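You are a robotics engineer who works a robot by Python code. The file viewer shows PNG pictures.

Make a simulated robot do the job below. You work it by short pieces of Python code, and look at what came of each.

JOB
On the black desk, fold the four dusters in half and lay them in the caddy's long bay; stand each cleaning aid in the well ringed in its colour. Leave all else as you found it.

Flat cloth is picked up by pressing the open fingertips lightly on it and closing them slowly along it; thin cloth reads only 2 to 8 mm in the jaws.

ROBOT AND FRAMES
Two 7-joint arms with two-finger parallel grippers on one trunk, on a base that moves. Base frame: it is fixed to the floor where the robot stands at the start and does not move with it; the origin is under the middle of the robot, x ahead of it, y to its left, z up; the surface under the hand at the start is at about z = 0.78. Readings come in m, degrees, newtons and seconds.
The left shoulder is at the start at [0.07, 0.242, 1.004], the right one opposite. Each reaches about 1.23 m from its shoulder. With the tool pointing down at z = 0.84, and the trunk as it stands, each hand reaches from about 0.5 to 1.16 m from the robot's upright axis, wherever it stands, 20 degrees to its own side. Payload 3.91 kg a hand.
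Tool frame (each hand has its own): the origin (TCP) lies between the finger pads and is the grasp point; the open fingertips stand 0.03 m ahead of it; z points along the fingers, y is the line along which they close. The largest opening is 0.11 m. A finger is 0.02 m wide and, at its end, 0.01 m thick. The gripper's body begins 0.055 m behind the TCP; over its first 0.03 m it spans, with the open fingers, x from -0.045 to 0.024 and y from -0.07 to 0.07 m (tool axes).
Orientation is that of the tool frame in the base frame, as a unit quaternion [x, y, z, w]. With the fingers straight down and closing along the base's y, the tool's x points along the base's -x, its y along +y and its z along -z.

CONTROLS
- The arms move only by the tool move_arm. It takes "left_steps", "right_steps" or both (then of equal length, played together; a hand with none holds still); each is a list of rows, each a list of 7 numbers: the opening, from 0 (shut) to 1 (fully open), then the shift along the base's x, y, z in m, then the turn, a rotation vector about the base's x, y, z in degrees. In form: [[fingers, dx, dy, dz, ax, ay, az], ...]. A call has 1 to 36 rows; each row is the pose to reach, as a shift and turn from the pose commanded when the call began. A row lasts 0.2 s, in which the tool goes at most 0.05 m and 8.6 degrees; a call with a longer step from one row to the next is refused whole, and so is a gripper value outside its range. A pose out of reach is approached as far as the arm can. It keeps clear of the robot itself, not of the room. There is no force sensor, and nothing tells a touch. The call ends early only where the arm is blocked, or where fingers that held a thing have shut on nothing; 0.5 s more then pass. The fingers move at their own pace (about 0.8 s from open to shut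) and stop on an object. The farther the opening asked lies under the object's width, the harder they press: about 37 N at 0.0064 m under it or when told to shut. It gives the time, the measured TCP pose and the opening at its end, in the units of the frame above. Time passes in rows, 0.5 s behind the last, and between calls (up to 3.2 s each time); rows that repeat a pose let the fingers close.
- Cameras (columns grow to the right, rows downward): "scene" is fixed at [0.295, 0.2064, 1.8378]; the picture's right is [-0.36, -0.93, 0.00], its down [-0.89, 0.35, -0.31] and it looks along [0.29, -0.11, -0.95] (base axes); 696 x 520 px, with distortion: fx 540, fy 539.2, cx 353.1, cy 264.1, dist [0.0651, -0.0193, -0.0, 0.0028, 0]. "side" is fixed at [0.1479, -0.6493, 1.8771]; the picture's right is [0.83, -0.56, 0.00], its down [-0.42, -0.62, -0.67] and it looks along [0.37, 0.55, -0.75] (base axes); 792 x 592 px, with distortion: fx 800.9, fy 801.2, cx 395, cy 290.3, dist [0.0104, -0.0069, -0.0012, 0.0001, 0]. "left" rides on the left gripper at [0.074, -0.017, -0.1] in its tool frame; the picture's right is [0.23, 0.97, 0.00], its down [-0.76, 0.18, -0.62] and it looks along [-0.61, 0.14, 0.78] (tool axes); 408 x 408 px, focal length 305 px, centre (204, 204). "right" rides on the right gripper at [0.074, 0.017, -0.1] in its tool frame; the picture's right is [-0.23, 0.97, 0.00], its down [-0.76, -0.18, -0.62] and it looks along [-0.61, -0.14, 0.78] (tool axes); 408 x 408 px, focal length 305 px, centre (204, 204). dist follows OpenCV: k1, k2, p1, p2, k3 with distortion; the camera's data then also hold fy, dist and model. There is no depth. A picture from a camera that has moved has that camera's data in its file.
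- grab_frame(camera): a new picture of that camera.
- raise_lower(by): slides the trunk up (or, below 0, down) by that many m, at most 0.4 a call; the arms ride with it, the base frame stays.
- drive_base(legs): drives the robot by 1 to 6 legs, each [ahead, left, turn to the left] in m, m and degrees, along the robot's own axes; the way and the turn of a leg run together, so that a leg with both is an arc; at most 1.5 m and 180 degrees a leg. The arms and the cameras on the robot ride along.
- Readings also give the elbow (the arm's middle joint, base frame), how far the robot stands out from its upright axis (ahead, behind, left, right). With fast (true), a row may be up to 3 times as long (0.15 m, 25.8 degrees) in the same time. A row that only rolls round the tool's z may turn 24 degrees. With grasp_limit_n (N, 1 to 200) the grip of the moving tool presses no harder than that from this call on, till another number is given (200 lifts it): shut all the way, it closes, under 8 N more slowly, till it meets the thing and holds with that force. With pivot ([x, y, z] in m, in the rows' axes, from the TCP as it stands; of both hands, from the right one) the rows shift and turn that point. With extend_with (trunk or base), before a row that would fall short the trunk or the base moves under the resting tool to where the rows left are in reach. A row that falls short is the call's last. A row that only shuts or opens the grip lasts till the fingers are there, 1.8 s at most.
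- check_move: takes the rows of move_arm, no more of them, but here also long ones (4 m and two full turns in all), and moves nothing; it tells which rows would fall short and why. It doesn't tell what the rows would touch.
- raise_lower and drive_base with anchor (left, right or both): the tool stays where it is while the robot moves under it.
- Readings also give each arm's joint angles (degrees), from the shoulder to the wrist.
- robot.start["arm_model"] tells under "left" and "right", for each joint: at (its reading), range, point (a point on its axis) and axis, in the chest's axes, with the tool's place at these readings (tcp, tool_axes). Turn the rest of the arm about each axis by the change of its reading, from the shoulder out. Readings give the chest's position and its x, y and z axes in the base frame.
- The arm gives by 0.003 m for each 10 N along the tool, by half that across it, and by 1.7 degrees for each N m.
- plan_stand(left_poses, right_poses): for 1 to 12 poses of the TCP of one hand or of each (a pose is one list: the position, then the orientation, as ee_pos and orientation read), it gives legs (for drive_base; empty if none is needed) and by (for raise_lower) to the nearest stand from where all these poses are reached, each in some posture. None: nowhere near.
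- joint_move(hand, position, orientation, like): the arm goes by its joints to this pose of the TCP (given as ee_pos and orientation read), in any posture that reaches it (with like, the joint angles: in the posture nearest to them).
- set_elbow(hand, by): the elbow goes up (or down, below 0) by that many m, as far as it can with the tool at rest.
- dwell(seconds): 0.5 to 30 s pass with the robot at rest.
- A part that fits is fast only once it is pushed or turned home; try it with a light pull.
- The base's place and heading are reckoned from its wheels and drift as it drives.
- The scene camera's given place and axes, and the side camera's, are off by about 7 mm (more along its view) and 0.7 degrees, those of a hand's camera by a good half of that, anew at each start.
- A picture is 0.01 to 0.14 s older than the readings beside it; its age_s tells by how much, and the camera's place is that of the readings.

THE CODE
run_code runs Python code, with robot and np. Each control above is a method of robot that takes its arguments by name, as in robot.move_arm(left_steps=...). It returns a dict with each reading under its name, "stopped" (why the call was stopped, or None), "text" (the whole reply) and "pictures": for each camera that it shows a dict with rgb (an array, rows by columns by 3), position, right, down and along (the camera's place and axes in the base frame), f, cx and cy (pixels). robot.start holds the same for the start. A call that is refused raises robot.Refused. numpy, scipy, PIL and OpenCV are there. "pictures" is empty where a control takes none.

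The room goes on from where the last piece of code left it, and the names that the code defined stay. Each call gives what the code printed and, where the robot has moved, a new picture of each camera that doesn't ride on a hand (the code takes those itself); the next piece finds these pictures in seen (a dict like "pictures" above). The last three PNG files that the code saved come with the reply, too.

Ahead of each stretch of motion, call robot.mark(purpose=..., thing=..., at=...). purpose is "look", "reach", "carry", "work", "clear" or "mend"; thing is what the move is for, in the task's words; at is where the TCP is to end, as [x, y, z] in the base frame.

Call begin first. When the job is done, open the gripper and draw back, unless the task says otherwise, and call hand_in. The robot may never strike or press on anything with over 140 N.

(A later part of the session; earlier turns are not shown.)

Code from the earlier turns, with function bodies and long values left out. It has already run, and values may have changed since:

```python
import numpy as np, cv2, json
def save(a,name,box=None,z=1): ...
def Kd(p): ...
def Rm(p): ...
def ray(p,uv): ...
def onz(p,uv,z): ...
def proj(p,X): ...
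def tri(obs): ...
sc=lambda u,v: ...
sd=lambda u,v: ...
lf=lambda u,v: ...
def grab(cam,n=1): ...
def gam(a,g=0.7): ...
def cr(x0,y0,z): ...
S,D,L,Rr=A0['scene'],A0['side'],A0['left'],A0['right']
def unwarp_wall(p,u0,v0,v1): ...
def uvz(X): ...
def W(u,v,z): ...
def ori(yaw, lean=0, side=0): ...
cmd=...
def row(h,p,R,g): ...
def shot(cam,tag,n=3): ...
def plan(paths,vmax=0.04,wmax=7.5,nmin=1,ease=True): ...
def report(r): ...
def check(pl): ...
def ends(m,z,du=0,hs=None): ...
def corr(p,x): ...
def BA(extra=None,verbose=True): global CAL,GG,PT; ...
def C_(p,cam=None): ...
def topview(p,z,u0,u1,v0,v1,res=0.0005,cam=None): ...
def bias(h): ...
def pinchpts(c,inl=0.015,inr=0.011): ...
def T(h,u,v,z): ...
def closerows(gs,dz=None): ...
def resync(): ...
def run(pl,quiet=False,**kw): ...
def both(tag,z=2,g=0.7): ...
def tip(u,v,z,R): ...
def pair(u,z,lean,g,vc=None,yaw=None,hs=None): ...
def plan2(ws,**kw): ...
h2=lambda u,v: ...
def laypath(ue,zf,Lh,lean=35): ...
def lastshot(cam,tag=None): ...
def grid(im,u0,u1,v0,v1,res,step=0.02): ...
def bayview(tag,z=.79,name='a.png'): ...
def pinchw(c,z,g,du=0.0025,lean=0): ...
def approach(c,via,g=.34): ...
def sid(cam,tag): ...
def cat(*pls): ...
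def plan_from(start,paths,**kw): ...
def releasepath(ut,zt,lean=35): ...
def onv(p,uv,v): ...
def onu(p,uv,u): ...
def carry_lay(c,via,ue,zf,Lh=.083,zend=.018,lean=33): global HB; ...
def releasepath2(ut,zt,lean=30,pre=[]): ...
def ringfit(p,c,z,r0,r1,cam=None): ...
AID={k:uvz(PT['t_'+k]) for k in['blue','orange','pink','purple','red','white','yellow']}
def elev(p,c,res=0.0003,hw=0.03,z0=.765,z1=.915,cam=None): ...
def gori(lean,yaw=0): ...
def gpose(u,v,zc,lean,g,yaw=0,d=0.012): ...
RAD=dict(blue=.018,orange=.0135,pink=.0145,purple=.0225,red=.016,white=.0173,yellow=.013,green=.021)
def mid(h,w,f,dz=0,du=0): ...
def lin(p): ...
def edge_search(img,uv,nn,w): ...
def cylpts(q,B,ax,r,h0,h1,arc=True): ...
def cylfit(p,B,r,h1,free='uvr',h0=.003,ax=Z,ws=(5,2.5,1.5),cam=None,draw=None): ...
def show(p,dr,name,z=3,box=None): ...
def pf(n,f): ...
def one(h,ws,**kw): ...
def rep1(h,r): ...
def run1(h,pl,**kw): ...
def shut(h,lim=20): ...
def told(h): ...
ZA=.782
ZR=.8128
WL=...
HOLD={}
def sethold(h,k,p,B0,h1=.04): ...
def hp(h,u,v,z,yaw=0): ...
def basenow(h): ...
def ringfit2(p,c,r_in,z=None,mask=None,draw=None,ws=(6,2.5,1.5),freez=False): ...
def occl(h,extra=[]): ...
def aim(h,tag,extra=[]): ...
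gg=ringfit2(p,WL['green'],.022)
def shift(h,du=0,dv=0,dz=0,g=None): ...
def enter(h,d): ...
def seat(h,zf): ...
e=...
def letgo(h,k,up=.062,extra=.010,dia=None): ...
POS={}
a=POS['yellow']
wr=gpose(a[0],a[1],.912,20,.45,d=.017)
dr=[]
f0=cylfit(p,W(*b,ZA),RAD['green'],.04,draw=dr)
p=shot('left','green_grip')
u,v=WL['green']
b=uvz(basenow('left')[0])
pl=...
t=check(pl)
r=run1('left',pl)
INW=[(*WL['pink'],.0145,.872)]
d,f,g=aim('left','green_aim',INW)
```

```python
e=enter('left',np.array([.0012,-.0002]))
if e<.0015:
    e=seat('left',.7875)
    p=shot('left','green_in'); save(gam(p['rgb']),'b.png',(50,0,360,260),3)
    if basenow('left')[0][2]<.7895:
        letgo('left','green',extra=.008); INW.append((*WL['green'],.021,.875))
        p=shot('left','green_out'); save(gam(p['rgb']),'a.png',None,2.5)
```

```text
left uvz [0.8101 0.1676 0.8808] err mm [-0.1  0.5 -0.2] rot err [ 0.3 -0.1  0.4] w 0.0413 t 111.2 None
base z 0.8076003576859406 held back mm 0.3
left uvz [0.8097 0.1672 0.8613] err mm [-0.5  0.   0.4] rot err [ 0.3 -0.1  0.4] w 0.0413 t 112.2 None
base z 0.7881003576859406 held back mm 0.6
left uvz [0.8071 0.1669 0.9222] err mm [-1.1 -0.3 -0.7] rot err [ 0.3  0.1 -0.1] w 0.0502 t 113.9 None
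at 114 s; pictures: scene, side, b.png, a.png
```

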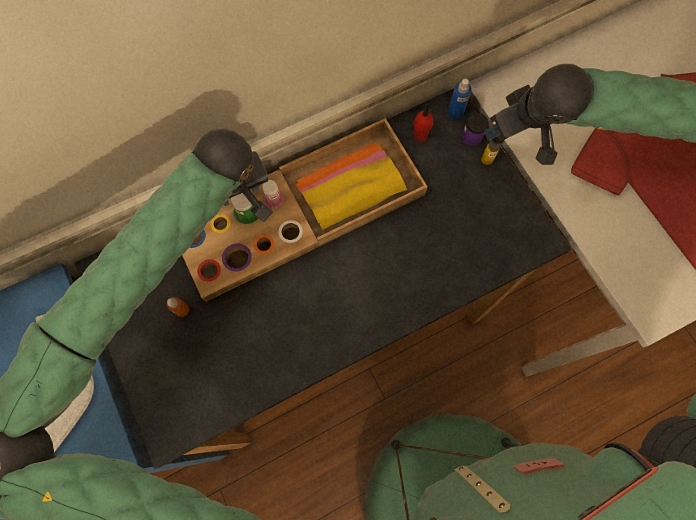

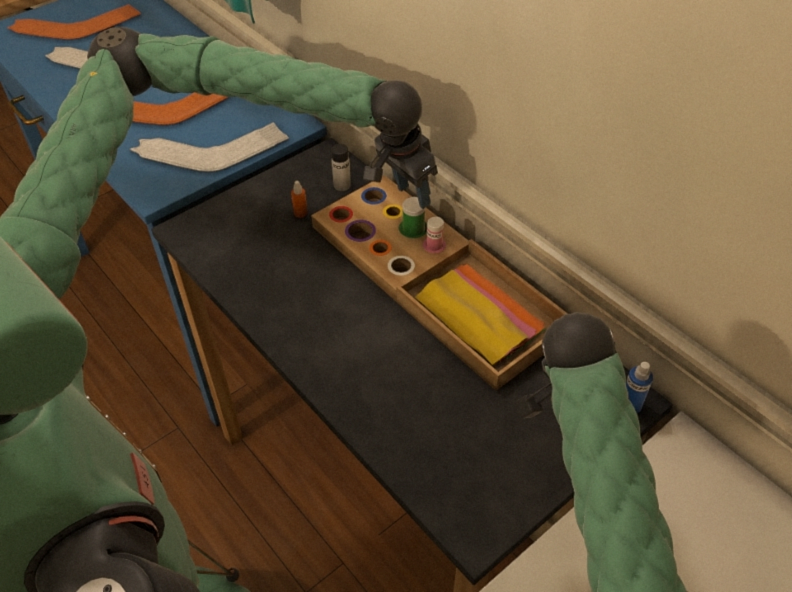

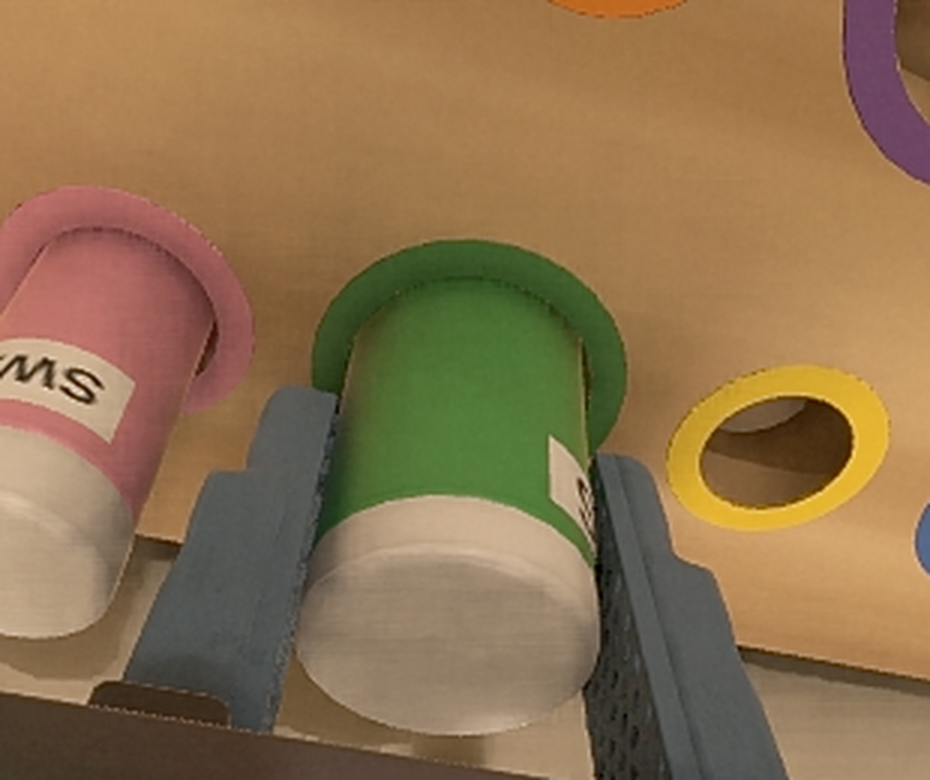

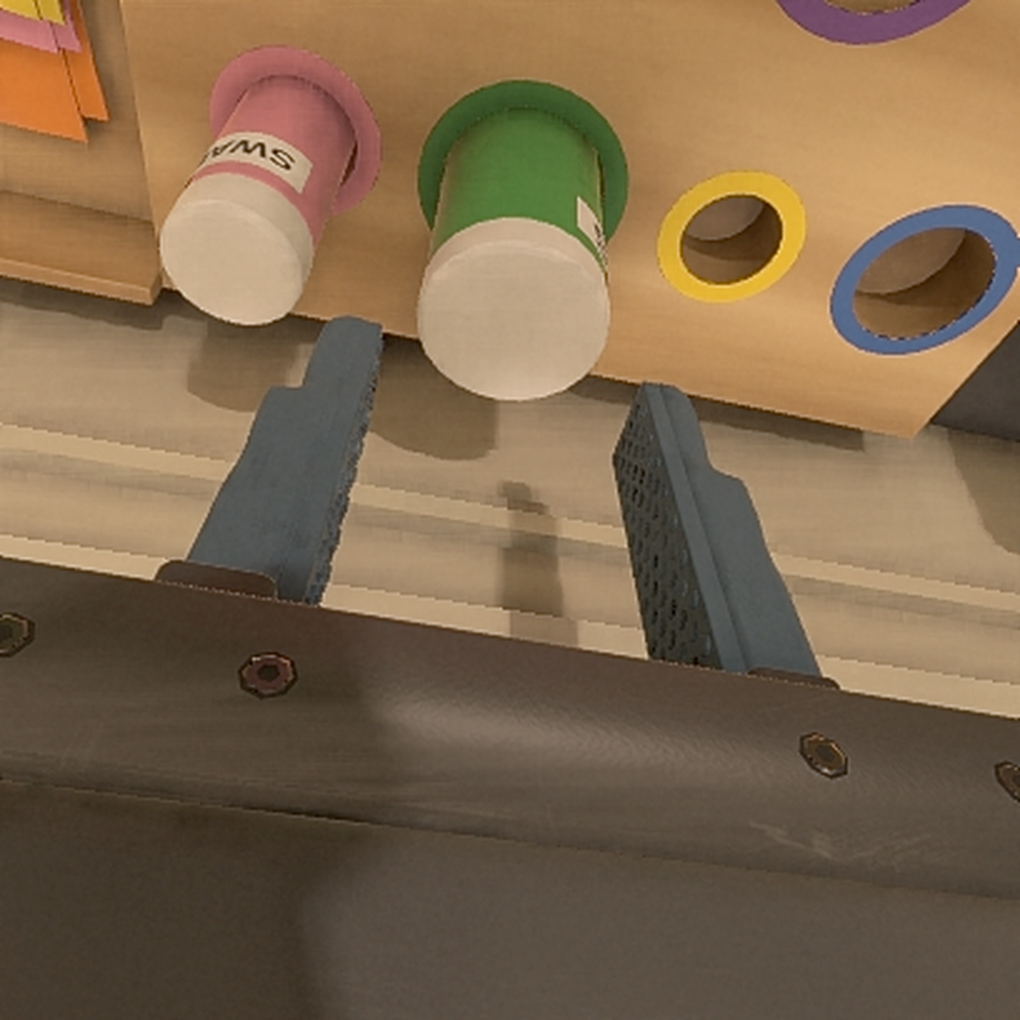

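```python
def pick(h,k,via,zc,lean,g,zh,d=.012,h1=.04,wexp=None,yaw=0):
    a=POS[k]
    pl=one(h,via+[gpose(a[0],a[1],zh,lean,g,yaw,d=d),gpose(a[0],a[1],zc,lean,g,yaw,d=d)],vmax=.035)
    t=check(pl); print(len(pl[h]),t); assert 'every row' in t
    robot.mark(purpose='reach',thing=k+' cleaning aid',at=[float(x) for x in pl[h][-1][0]])
    r=run1(h,pl); assert not r['stopped']
    p=shot(h,k+'_down'); f0=cylfit(p,W(*a,ZA),RAD[k],h1); pf('open',f0)
    off=f0['uvz'][:2]-uvz(told(h)[0]+told(h)[1].apply([0,0,d]))[:2]; print('off centre mm',np.round(off*1000,1))
    save(gam(p['rgb']),'b.png',None,2)
    assert abs(off[1])<.002 and abs(off[0])<.004
    r=shut(h); p=shot(h,k+'_grip'); sethold(h,k,p,f0['B'],h1); save(gam(p['rgb']),'b.png',None,2)
    assert abs(r[h+'_width']-(wexp or 2*RAD[k]))<.003
def carry(h,via,zup,zhi,yaw=0):
    k=HOLD[h]['k']; u,v=WL[k]; b=uvz(basenow(h)[0])
    pl=one(h,[hp(h,b[0],b[1],zup)]+via(b)+[hp(h,u,v,zhi,yaw),hp(h,u,v,.8185,yaw)],vmax=.035)
    t=check(pl); print(len(pl[h]),t); assert 'every row' in t
    robot.mark(purpose='carry',thing=k+' cleaning aid',at=[float(x) for x in hp(h,u,v,.788,yaw)[0]])
    r=run1(h,pl); assert not r['stopped']
    return aim(h,k+'_aim',INW)
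WL['white']=(.7314,.1070)
pick('left','white',[gpose(.803,.31,.917,12,.52)],.84,12,.52,.903)
d,f,g=carry('left',lambda b:[hp('left',b[0]-.015,b[1]-.04,.85),hp('left',.735,.24,.853),hp('left',.731,.14,.848)],.828,.834)
```

```text
10 every row is in reach
left uvz [0.8002 0.3817 0.8508] err mm [-0.5 -0.6 -0.9] rot err [ 0.2  0.1 -0.1] w 0.0563 t 117.1 None
open [0.8033 0.3823 0.782 ] ax [0. 0.] r 0.01741 res 0.09
off centre mm [0.7 0.5]
left uvz [0.8007 0.3814 0.8512] err mm [-0.1 -0.9 -0.5] rot err [ 0.2  0.2 -0.1] w 0.0342 t 118.7 None
in hand [0.8036 0.3815 0.782 ] ax [0. 0.] r 0.0174 res 0.09
11 every row is in reach
left uvz [0.7275 0.1065 0.8889] err mm [-0.7 -0.6 -0.8] rot err [ 0.4  0.3 -0.1] w 0.0339 t 122.0 None
kin base [0.7304 0.1069 0.8177] axis [ 0.1  -0.23]
seen [0.7307 0.1068 0.8197] ax [ 0.1  -0.23] r 0.01742 res 0.11
ring {'uv': array([0.7315, 0.1072]), 'r_in': np.float64(0.01826), 'r_out': np.float64(0.02461), 'res': 0.09, 'n': 72} prior (0.7314, 0.107)
ring - aid mm [0.83 0.36] gap 0.0049
at 122 s; pictures: scene, side, b.png, a.png
```

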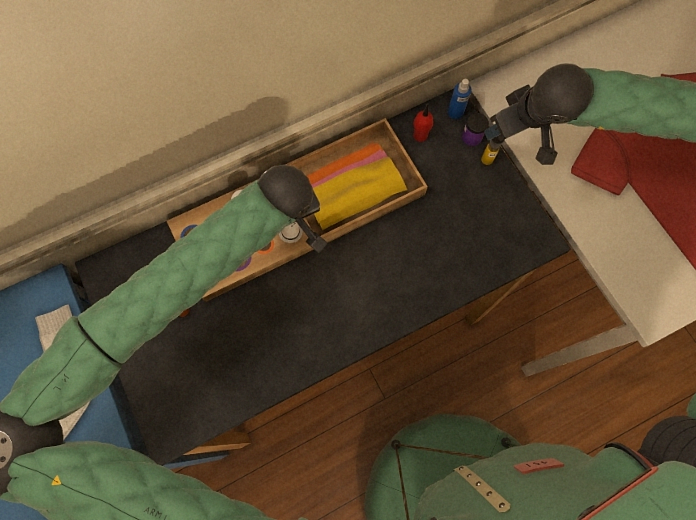

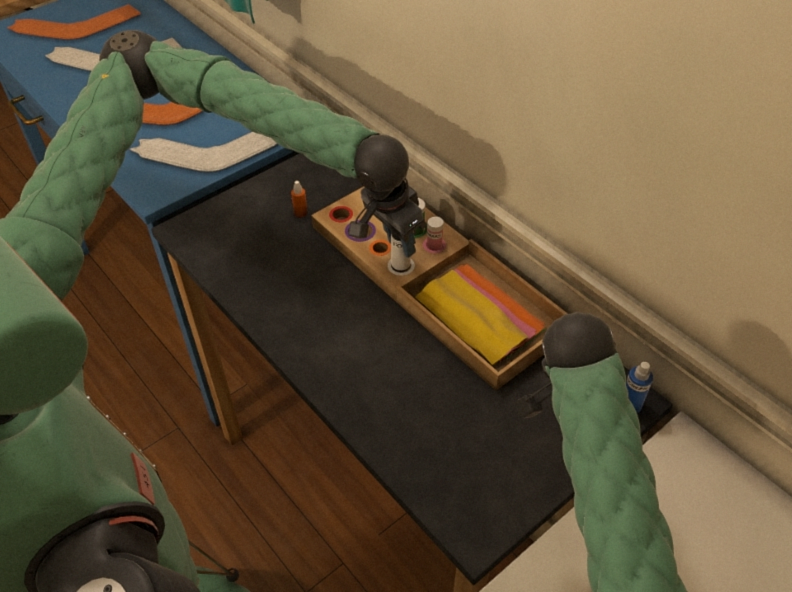

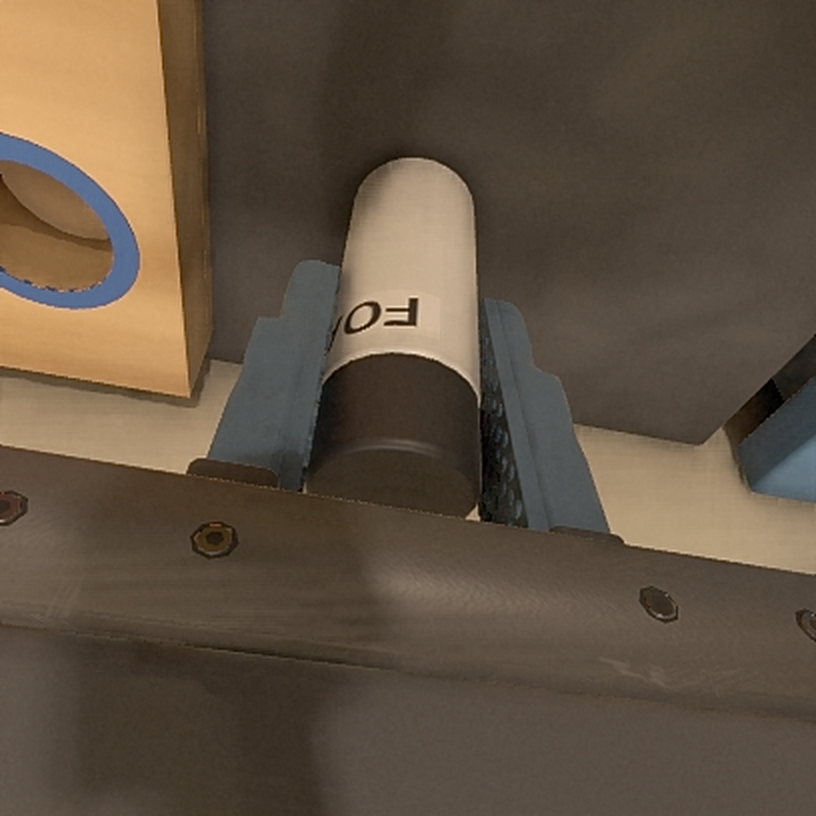

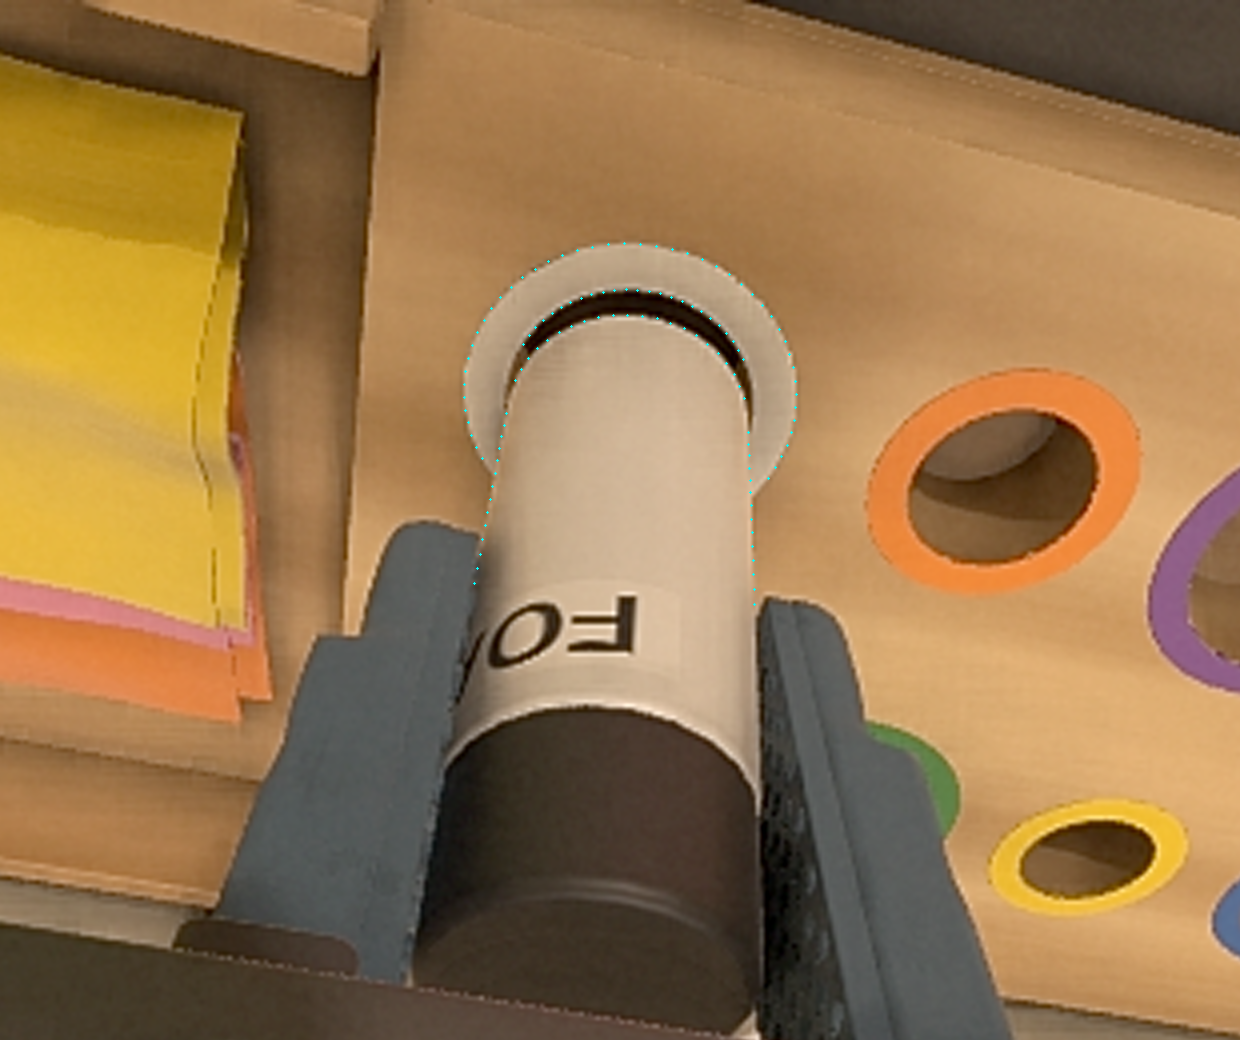

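```python
def insert(h,d,top,extra=.009,dia=None,up=.062):
    k=HOLD[h]['k']; e=enter(h,d); assert e<.0015,'held back at the rim'
    e=seat(h,.7875); assert basenow(h)[0][2]<.7895,'not seated'
    letgo(h,k,extra=extra,dia=dia,up=up); INW.append((*WL[k],RAD[k],top))
    p=shot(h,k+'_out'); save(gam(p['rgb']),'c.png',None,2)
gO=ringfit2(lastshot('left'),WL['orange'],.0145); print(gO)
insert('left',d,.884,up=.068)
WL['orange']=(.7315,.1670)
pick('left','orange',[gpose(.70,.28,.912,12,.43,d=.015)],.828,12,.43,.885,d=.015,h1=.028)
d,f,g=carry('left',lambda b:[hp('left',b[0]+.008,b[1]-.035,.846),hp('left',.722,.24,.85),hp('left',.731,.18,.846)],.826,.836)
```

```text
{'uv': array([0.731 , 0.1666]), 'r_in': np.float64(0.01435), 'r_out': np.float64(0.0207), 'res': 0.12, 'n': 144}
left uvz [0.729  0.1069 0.8788] err mm [-0.1 -0.6 -0.5] rot err [ 0.4  0.3 -0.1] w 0.0339 t 122.9 None
base z 0.807595810781044 held back mm 0.3
left uvz [0.7284 0.1075 0.8593] err mm [-0.6  0.1  0.1] rot err [ 0.4  0.3 -0.1] w 0.0339 t 123.9 None
base z 0.788095810781044 held back mm 0.6
left uvz [0.7269 0.1072 0.927 ] err mm [-0.2 -0.3 -0.2] rot err [0.3 0.1 0.1] w 0.0442 t 125.8 None
12 every row is in reach
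left uvz [0.6859 0.3675 0.8427] err mm [-0.4 -0.9  0. ] rot err [0.2 0.1 0.1] w 0.047 t 129.2 None
open [0.6892 0.3694 0.782 ] ax [0. 0.] r 0.01339 res 0.1
off centre mm [0.2 1.8]
left uvz [0.686  0.3675 0.8427] err mm [-0.3 -0.9  0. ] rot err [ 0.2 -0.2  0.1] w 0.0256 t 131.0 None
in hand [0.6897 0.3673 0.782 ] ax [0. 0.] r 0.01344 res 0.12
9 every row is in reach
left uvz [0.7276 0.1668 0.8804] err mm [-0.3 -0.7 -0.8] rot err [ 0.2 -0.1  0.1] w 0.0256 t 134.0 None
kin base [0.7313 0.1665 0.8177] axis [ 0.11 -0.01]
seen [0.7312 0.1664 0.8197] ax [ 0.11 -0.01] r 0.0134 res 0.17
ring {'uv': array([0.731 , 0.1671]), 'r_in': np.float64(0.01429), 'r_out': np.float64(0.02071), 'res': 0.1, 'n': 81} prior (0.7315, 0.167)
ring - aid mm [-0.23  0.64] gap 0.0049
at 134 s; pictures: scene, side, c.png, b.png, a.png
```

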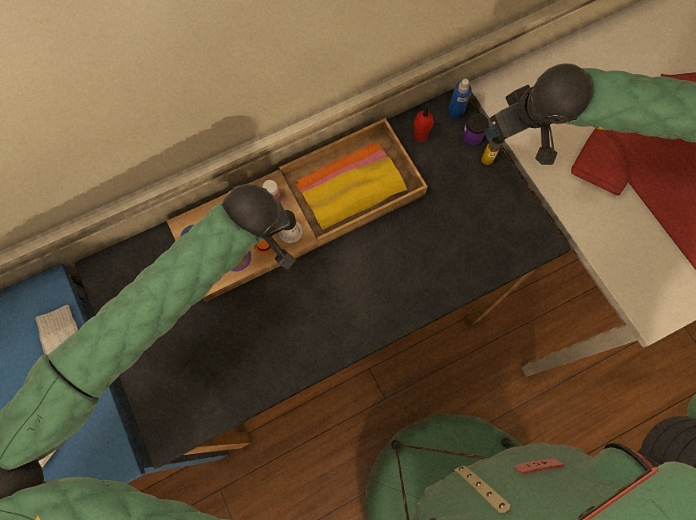

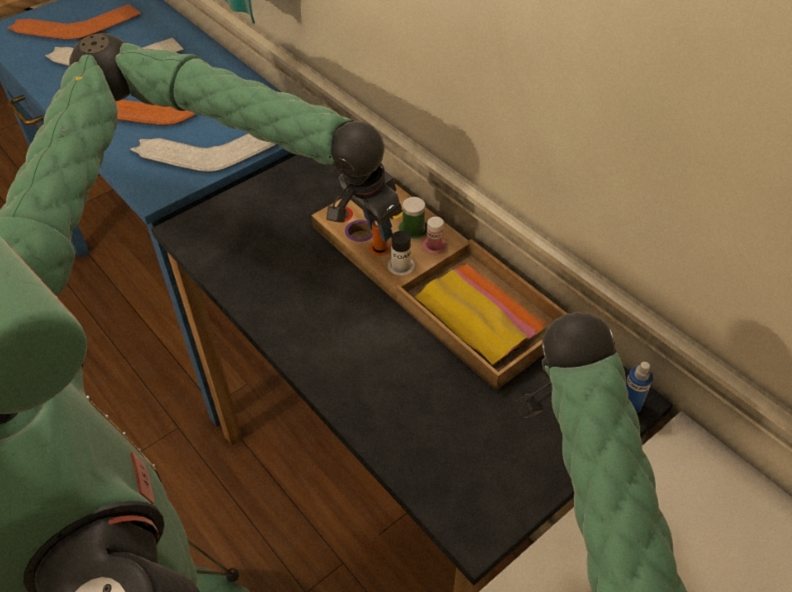

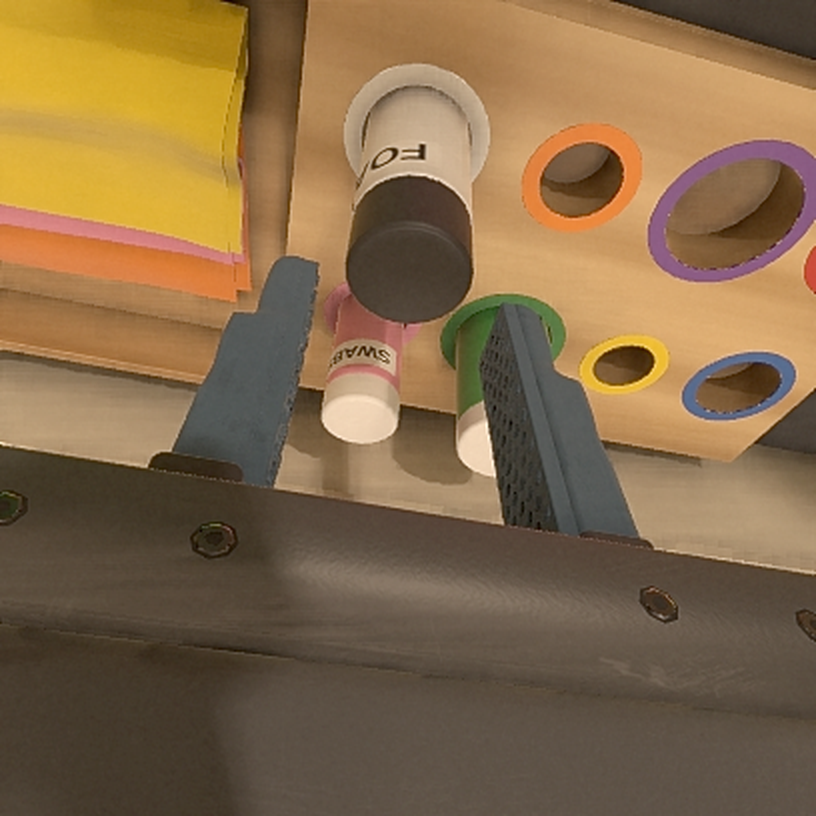

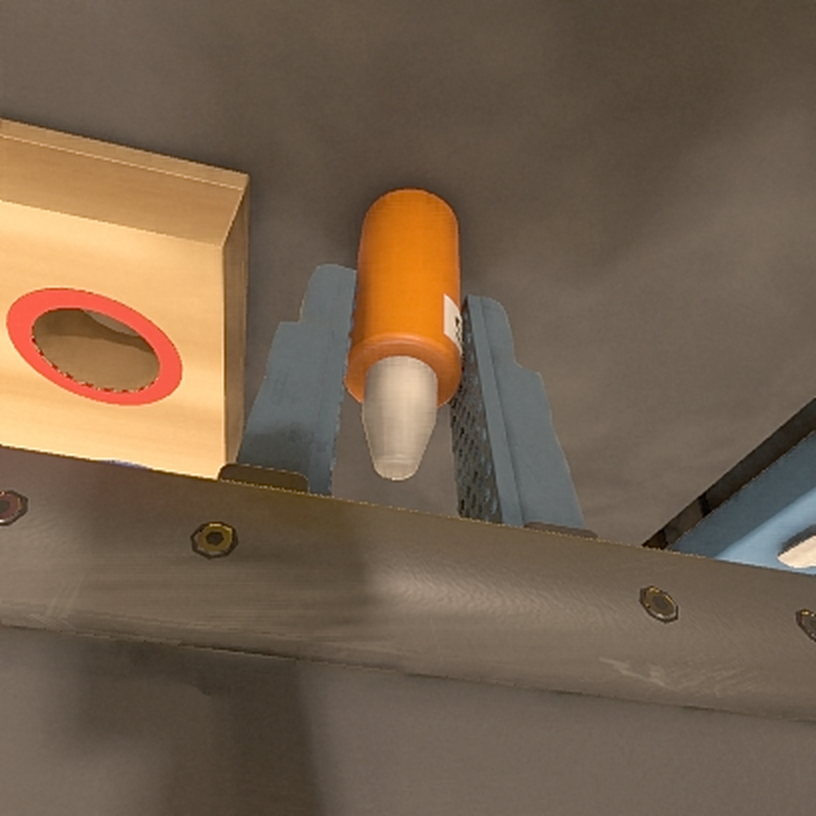

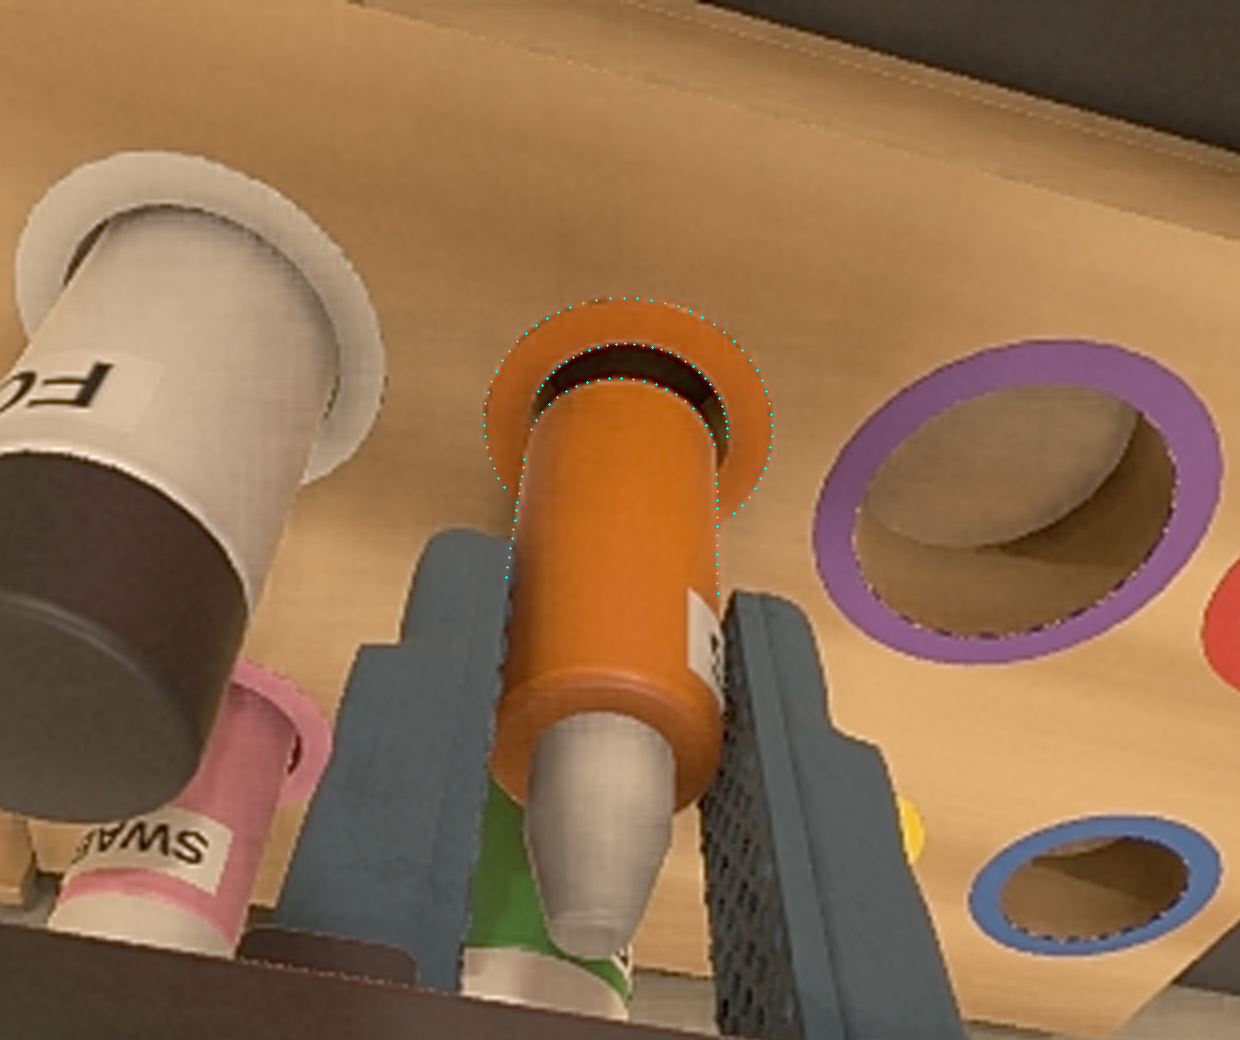

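```python
insert('left',d,.868,up=.075)
a=POS['yellow']
park=(W(.60,.50,.99),gori(4),.75)
pl=plan({'left':[(W(.68,.30,.955),gori(9),.5),park],'right':[gpose(a[0],a[1],.87,20,.44,d=.017),gpose(a[0],a[1],.827,20,.43,d=.017)]})
t=check(pl); print(len(pl['right']),t); assert 'every row' in t
robot.mark(purpose='reach',thing='yellow cleaning aid',at=[float(x) for x in pl['right'][-1][0]])
r=run(pl)
p=shot('right','yellow_down'); dr=[]; f0=cylfit(p,W(*a,ZA),RAD['yellow'],.028,draw=dr); pf('open',f0)
show(p,dr,'a.png',2)
```

```text
left uvz [0.7273 0.1685 0.8703] err mm [-0.4  0.4 -0.5] rot err [ 0.2 -0.1  0.1] w 0.0256 t 135.0 None
base z 0.8075926023025778 held back mm 0.3
left uvz [0.7278 0.168  0.8505] err mm [ 0.  -0.  -0.2] rot err [ 0.2 -0.1  0.2] w 0.0256 t 136.3 None
base z 0.7877926234725827 held back mm 0.3
left uvz [0.7256 0.168  0.9255] err mm [-0.1 -0.1 -0.2] rot err [0.2 0.1 0.1] w 0.0358 t 138.1 None
10 every row is in reach
left uvz [0.5994 0.4992 0.9898] err mm [-0.6 -0.8 -0.2] rot err [ 0.  -0.1  0.1] w 0.0838 q [111.9, 89.6, -90.1, 120.8, 98.7, -105.0, 38.4] elb [0.108, 0.783, 1.019]
right uvz [ 0.6923 -0.348   0.8424] err mm [-0.2 -0.2 -0.6] rot err [ 0.1  0.2 -0.2] w 0.0483 q [103.6, 59.6, -103.7, 120.0, -101.9, 73.2, -123.3] elb [0.368, -0.691, 1.067]
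t 141.3 stopped None chest [0.0067, 0.0014, 1.0032] base [-0.0, -0.0009, 0.0]
open [ 0.6984 -0.3484  0.782 ] ax [0. 0.] r 0.013 res 0.06
at 141 s; pictures: scene, side, c.png, a.png
```

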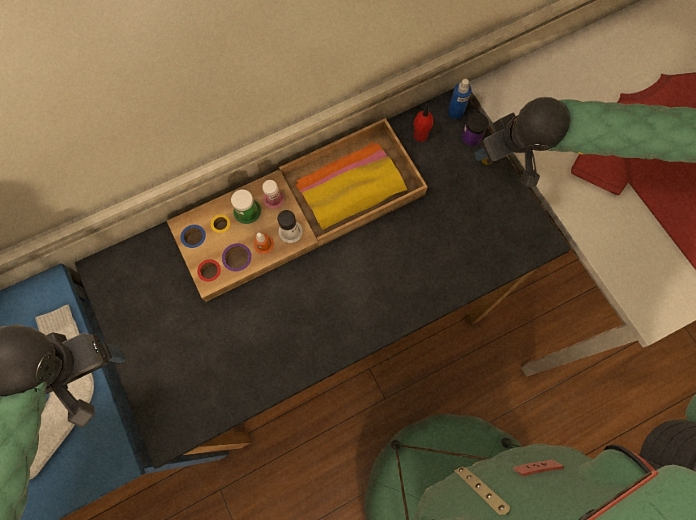

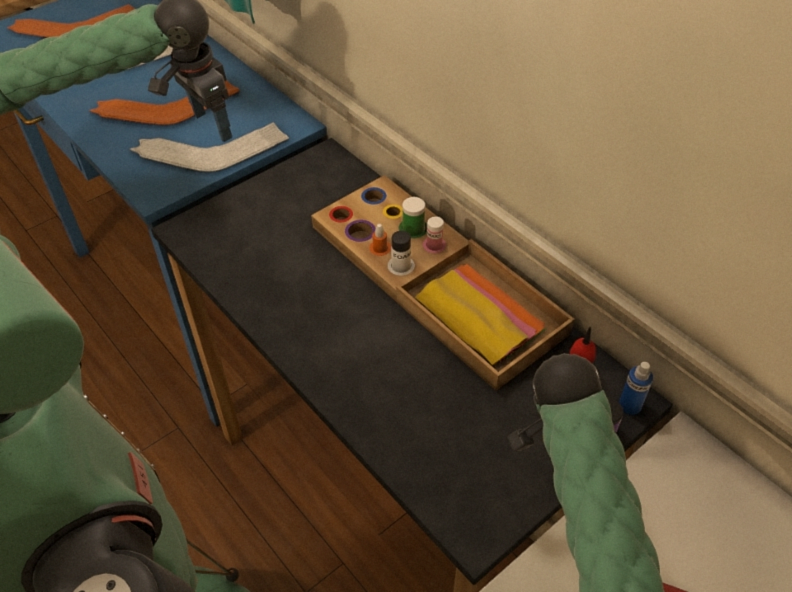

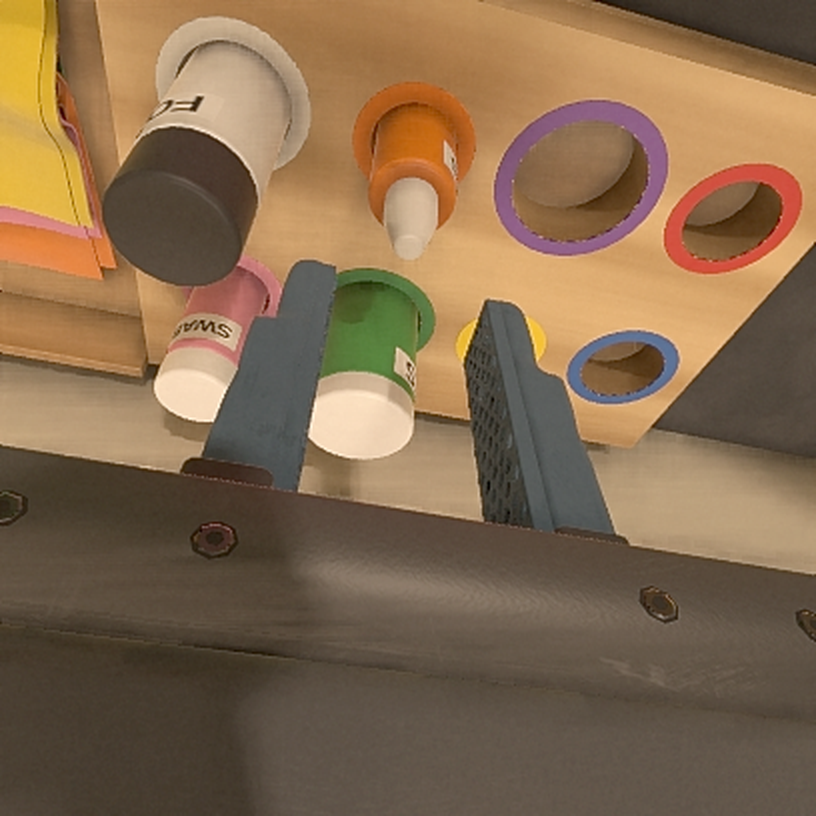

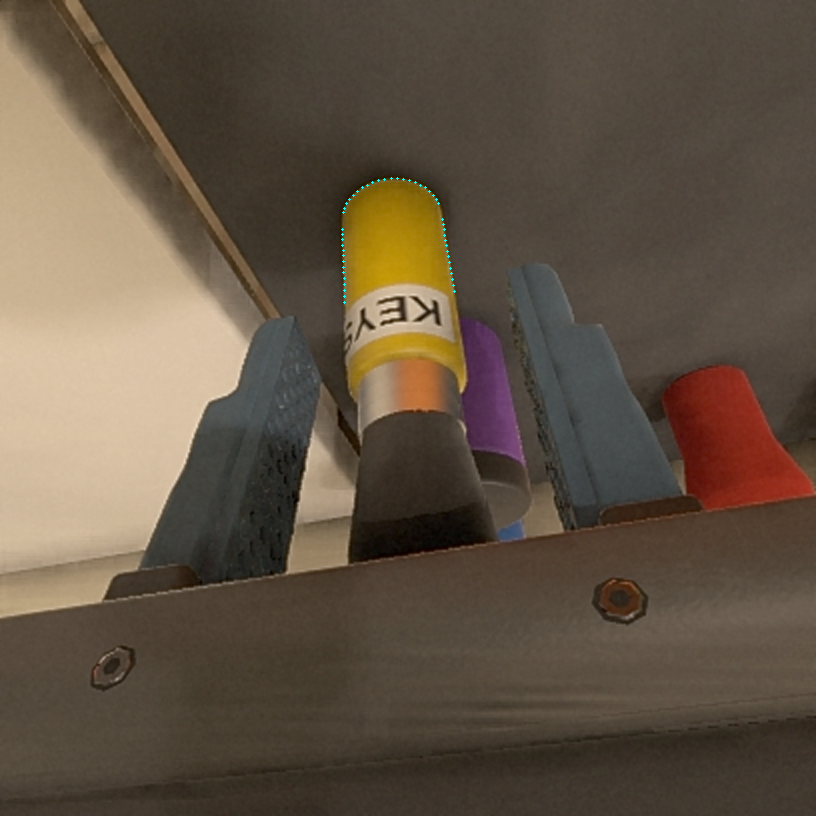

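```python
r=shut('right'); p=shot('right','yellow_grip'); sethold('right','yellow',p,f0['B'],.028); save(gam(p['rgb']),'b.png',None,2)
assert .023<r['right_width']<.029
WL['yellow']=(.812,.2277)
d,f,g=carry('right',lambda b:[hp('right',b[0]+.003,b[1]+.05,.862),hp('right',.75,-.05,.897),hp('right',.795,.12,.902),hp('right',.81,.205,.894)],.825,.868)
```

```text
right uvz [ 0.6925 -0.348   0.8427] err mm [ 0.  -0.2 -0.3] rot err [-0.   0.  -0.1] w 0.025 t 142.9 None
in hand [ 0.6988 -0.3478  0.782 ] ax [0. 0.] r 0.01301 res 0.1
21 every row is in reach
right uvz [0.8054 0.2278 0.8802] err mm [-0.3  0.3 -1. ] rot err [0.2 0.  0.3] w 0.025 t 147.7 None
kin base [0.8117 0.2282 0.8175] axis [-0.01 -0.17]
seen [0.8116 0.228  0.8195] ax [-0.01 -0.17] r 0.01284 res 0.17
ring {'uv': array([0.8121, 0.228 ]), 'r_in': np.float64(0.01384), 'r_out': np.float64(0.02014), 'res': 0.12, 'n': 82} prior (0.812, 0.2277)
ring - aid mm [ 0.53 -0.01] gap 0.0047
at 148 s; pictures: scene, side, b.png, a.png
```

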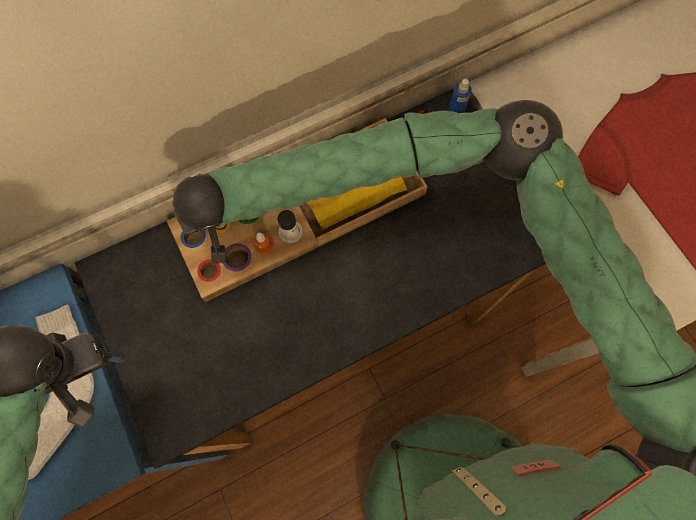

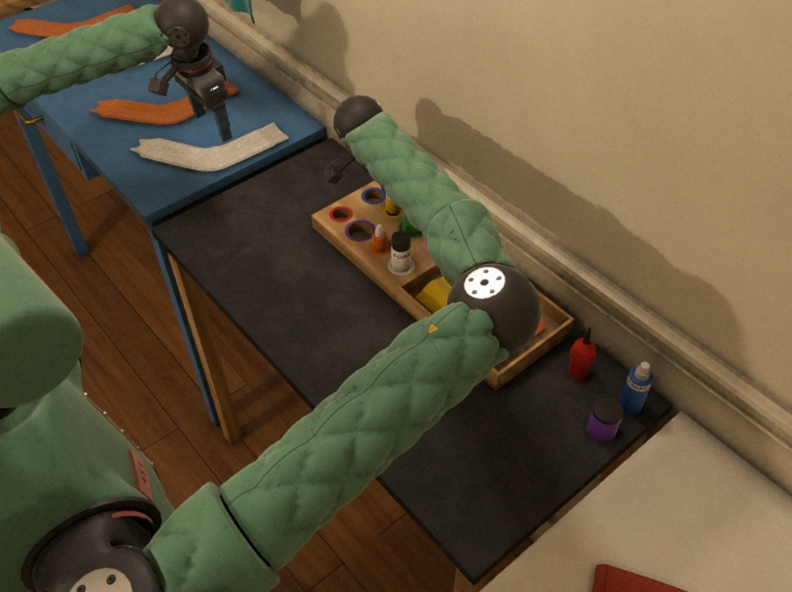

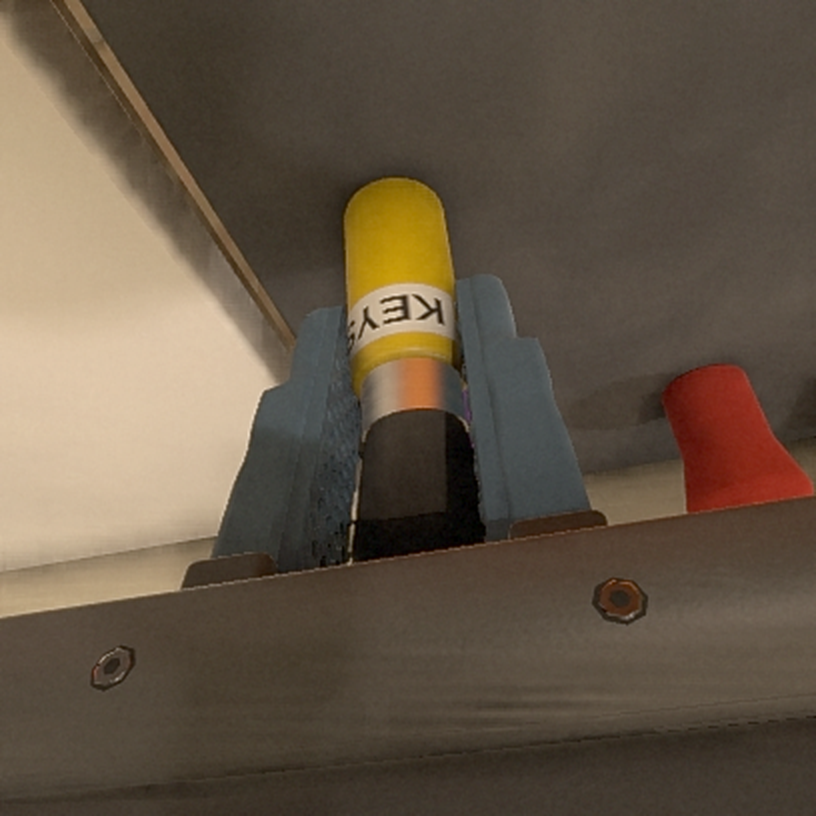

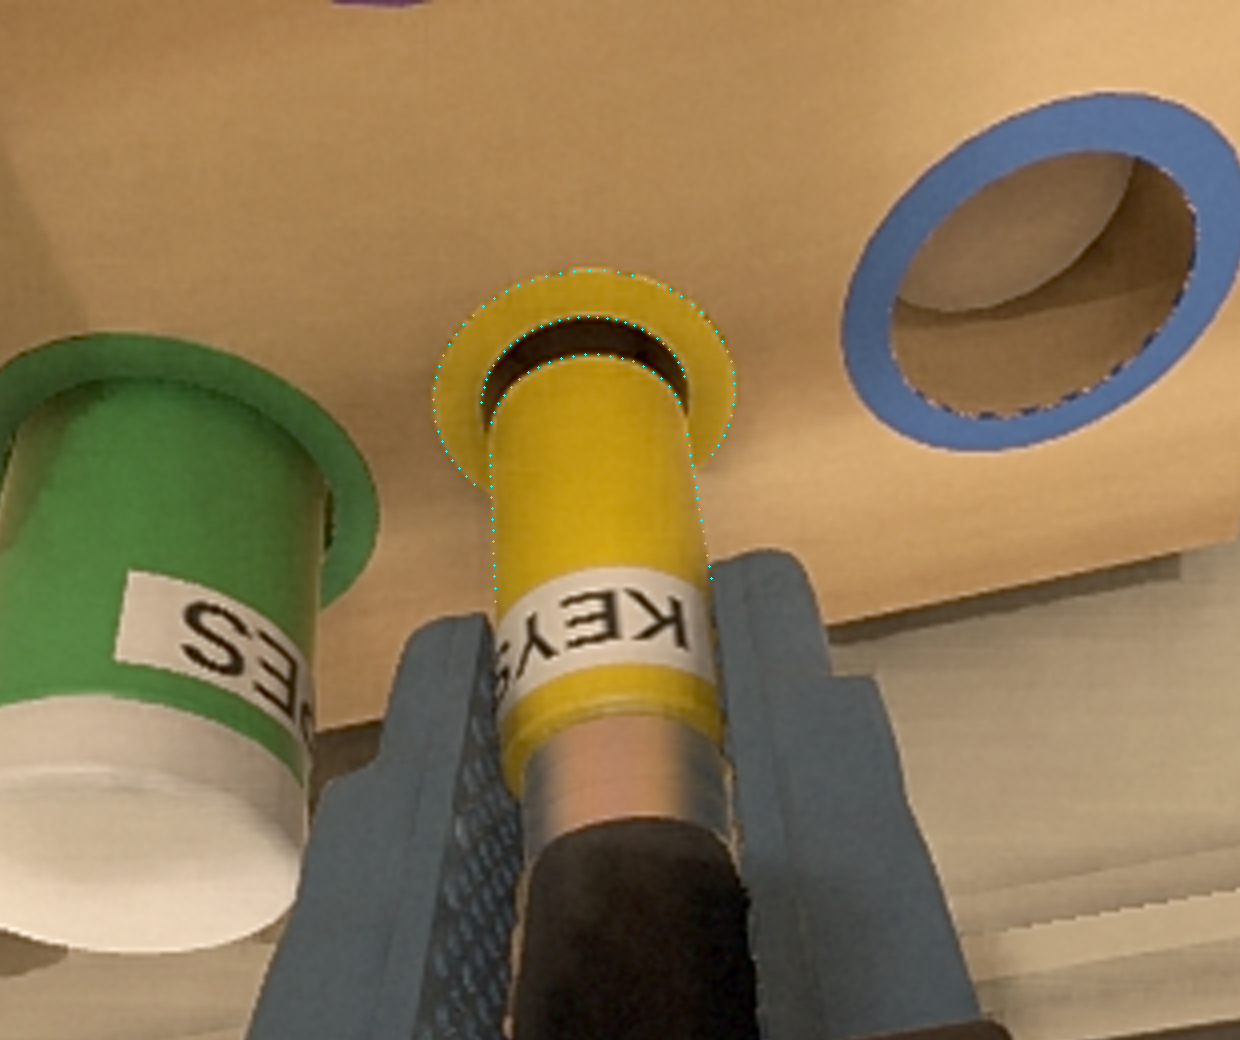

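```python
gB=ringfit2(lastshot('right'),WL['blue'],.019); print(gB)
insert('right',d,.883,extra=.008,up=.085)
WL['purple']=(.7305,.2275)
pick('right','purple',[gpose(.775,.05,.928,20,.45,d=.014),gpose(.755,-.25,.922,20,.6,d=.014)],.829,20,.62,.885,d=.014,h1=.028)
d,f,g=carry('right',lambda b:[hp('right',b[0]-.012,b[1]+.06,.865),hp('right',.73,-.05,.898),hp('right',.73,.11,.902),hp('right',.73,.2,.892)],.822,.862)
```

```text
{'uv': array([0.8117, 0.2877]), 'r_in': np.float64(0.0188), 'r_out': np.float64(0.0251), 'res': 0.18, 'n': 144}
right uvz [0.8063 0.2272 0.8695] err mm [ 0.  -0.3 -1.5] rot err [0.3 0.2 0.2] w 0.025 t 148.6 None
base z 0.806789409910888 held back mm -0.5
right uvz [0.8058 0.2273 0.8507] err mm [-0.5 -0.2 -1. ] rot err [0.2 0.  0.3] w 0.025 t 149.6 None
base z 0.7880018510702419 held back mm 0.5
Traceback (most recent call last):
  File "code46", line 5, in insert
    letgo(h,k,extra=extra,dia=dia,up=up); INW.append((*WL[k],RAD[k],top))
    ~~~~~^^^^^^^^^^^^^^^^^^^^^^^^^^^^^^^
  File "code42", line 6, in letgo
    return run1(h,{h:ws})
  File "code38", line 7, in run1
    r=run(pl,quiet=True,**kw); rep1(h,r); return r
  File "code13", line 5, in run
    r=robot.move_arm(**{h+'_steps':[row(h,*w) for w in pl[h][a:a+36]] for h in hs},**kw)
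Refused: row 5 steps farther than a row can; nothing moved
at 150 s; pictures: scene, side
```

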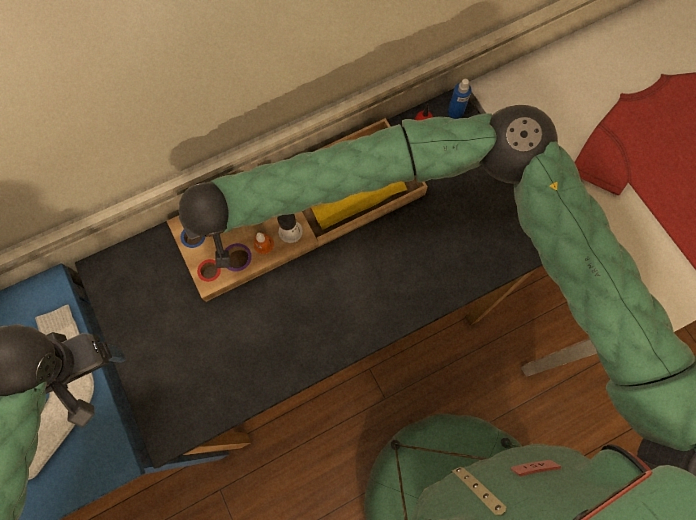

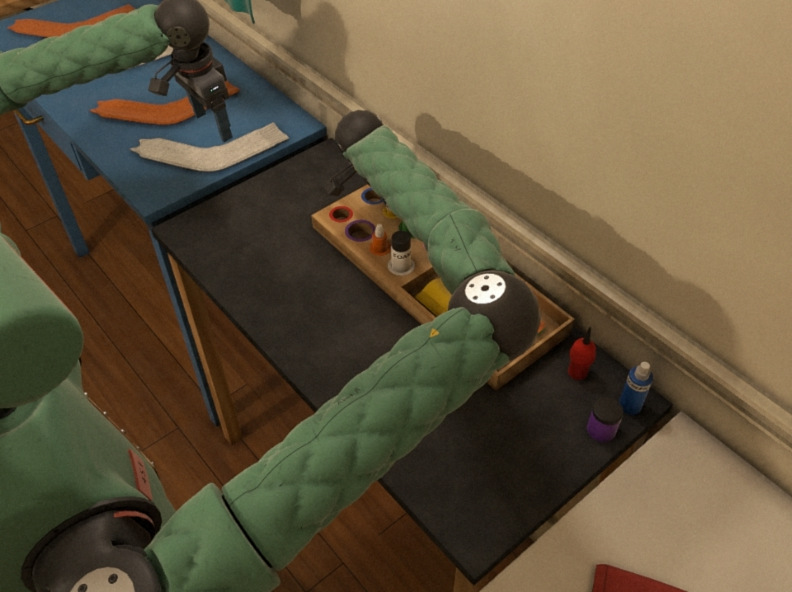

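```python
def letgo(h,k,up=.062,extra=.010,dia=None):
    g=((dia or 2*RAD[k])+extra)/.11
    ws=[shift(h,g=g),shift(h,g=g),shift(h,0,0,.010,g),shift(h,0,0,.033,g),shift(h,0,0,.033+(up-.033)*.6,g),shift(h,-.002,0,up,g)]
    robot.mark(purpose='clear',thing=k+' cleaning aid',at=[float(x) for x in ws[-1][0]])
    return run1(h,{h:ws})
letgo('right','yellow',up=.085,extra=.008); INW.append((*WL['yellow'],.014,.883))
p=shot('right','yellow_out'); save(gam(p['rgb']),'c.png',None,2)
WL['purple']=(.7305,.2275)
pick('right','purple',[gpose(.775,.05,.928,20,.45,d=.014),gpose(.755,-.25,.922,20,.6,d=.014)],.829,20,.62,.885,d=.014,h1=.028)
d,f,g=carry('right',lambda b:[hp('right',b[0]-.012,b[1]+.06,.865),hp('right',.73,-.05,.898),hp('right',.73,.11,.902),hp('right',.73,.2,.892)],.822,.862)
```

```text
right uvz [0.8042 0.2269 0.9359] err mm [-0.  -0.6 -0.8] rot err [0.2 0.2 0.3] w 0.0339 t 151.5 None
21 every row is in reach
right uvz [ 0.7568 -0.3479  0.842 ] err mm [-0.  -0.5 -0.2] rot err [-0.1  0.4  0.2] w 0.0688 t 156.1 None
open [ 0.7622 -0.3481  0.782 ] ax [0. 0.] r 0.02243 res 0.11
off centre mm [ 0.7 -0.2]
right uvz [ 0.7569 -0.3478  0.8413] err mm [ 0.1 -0.4 -0.9] rot err [-0.2  0.2  0.1] w 0.0445 t 157.7 None
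in hand [ 0.7622 -0.348   0.782 ] ax [0. 0.] r 0.02241 res 0.09
20 every row is in reach
right uvz [0.7253 0.2266 0.8794] err mm [ 0.2 -0.9 -0.4] rot err [0.1 0.  0.1] w 0.0445 t 162.8 None
kin base [0.7307 0.2267 0.8181] axis [-0.15 -0.24]
seen [0.7305 0.2267 0.8201] ax [-0.15 -0.24] r 0.02229 res 0.17
ring {'uv': array([0.7299, 0.2274]), 'r_in': np.float64(0.0231), 'r_out': np.float64(0.02946), 'res': 0.11, 'n': 76} prior (0.7305, 0.2275)
ring - aid mm [-0.62  0.67] gap 0.0053
at 163 s; pictures: scene, side, c.png, b.png, a.png
```

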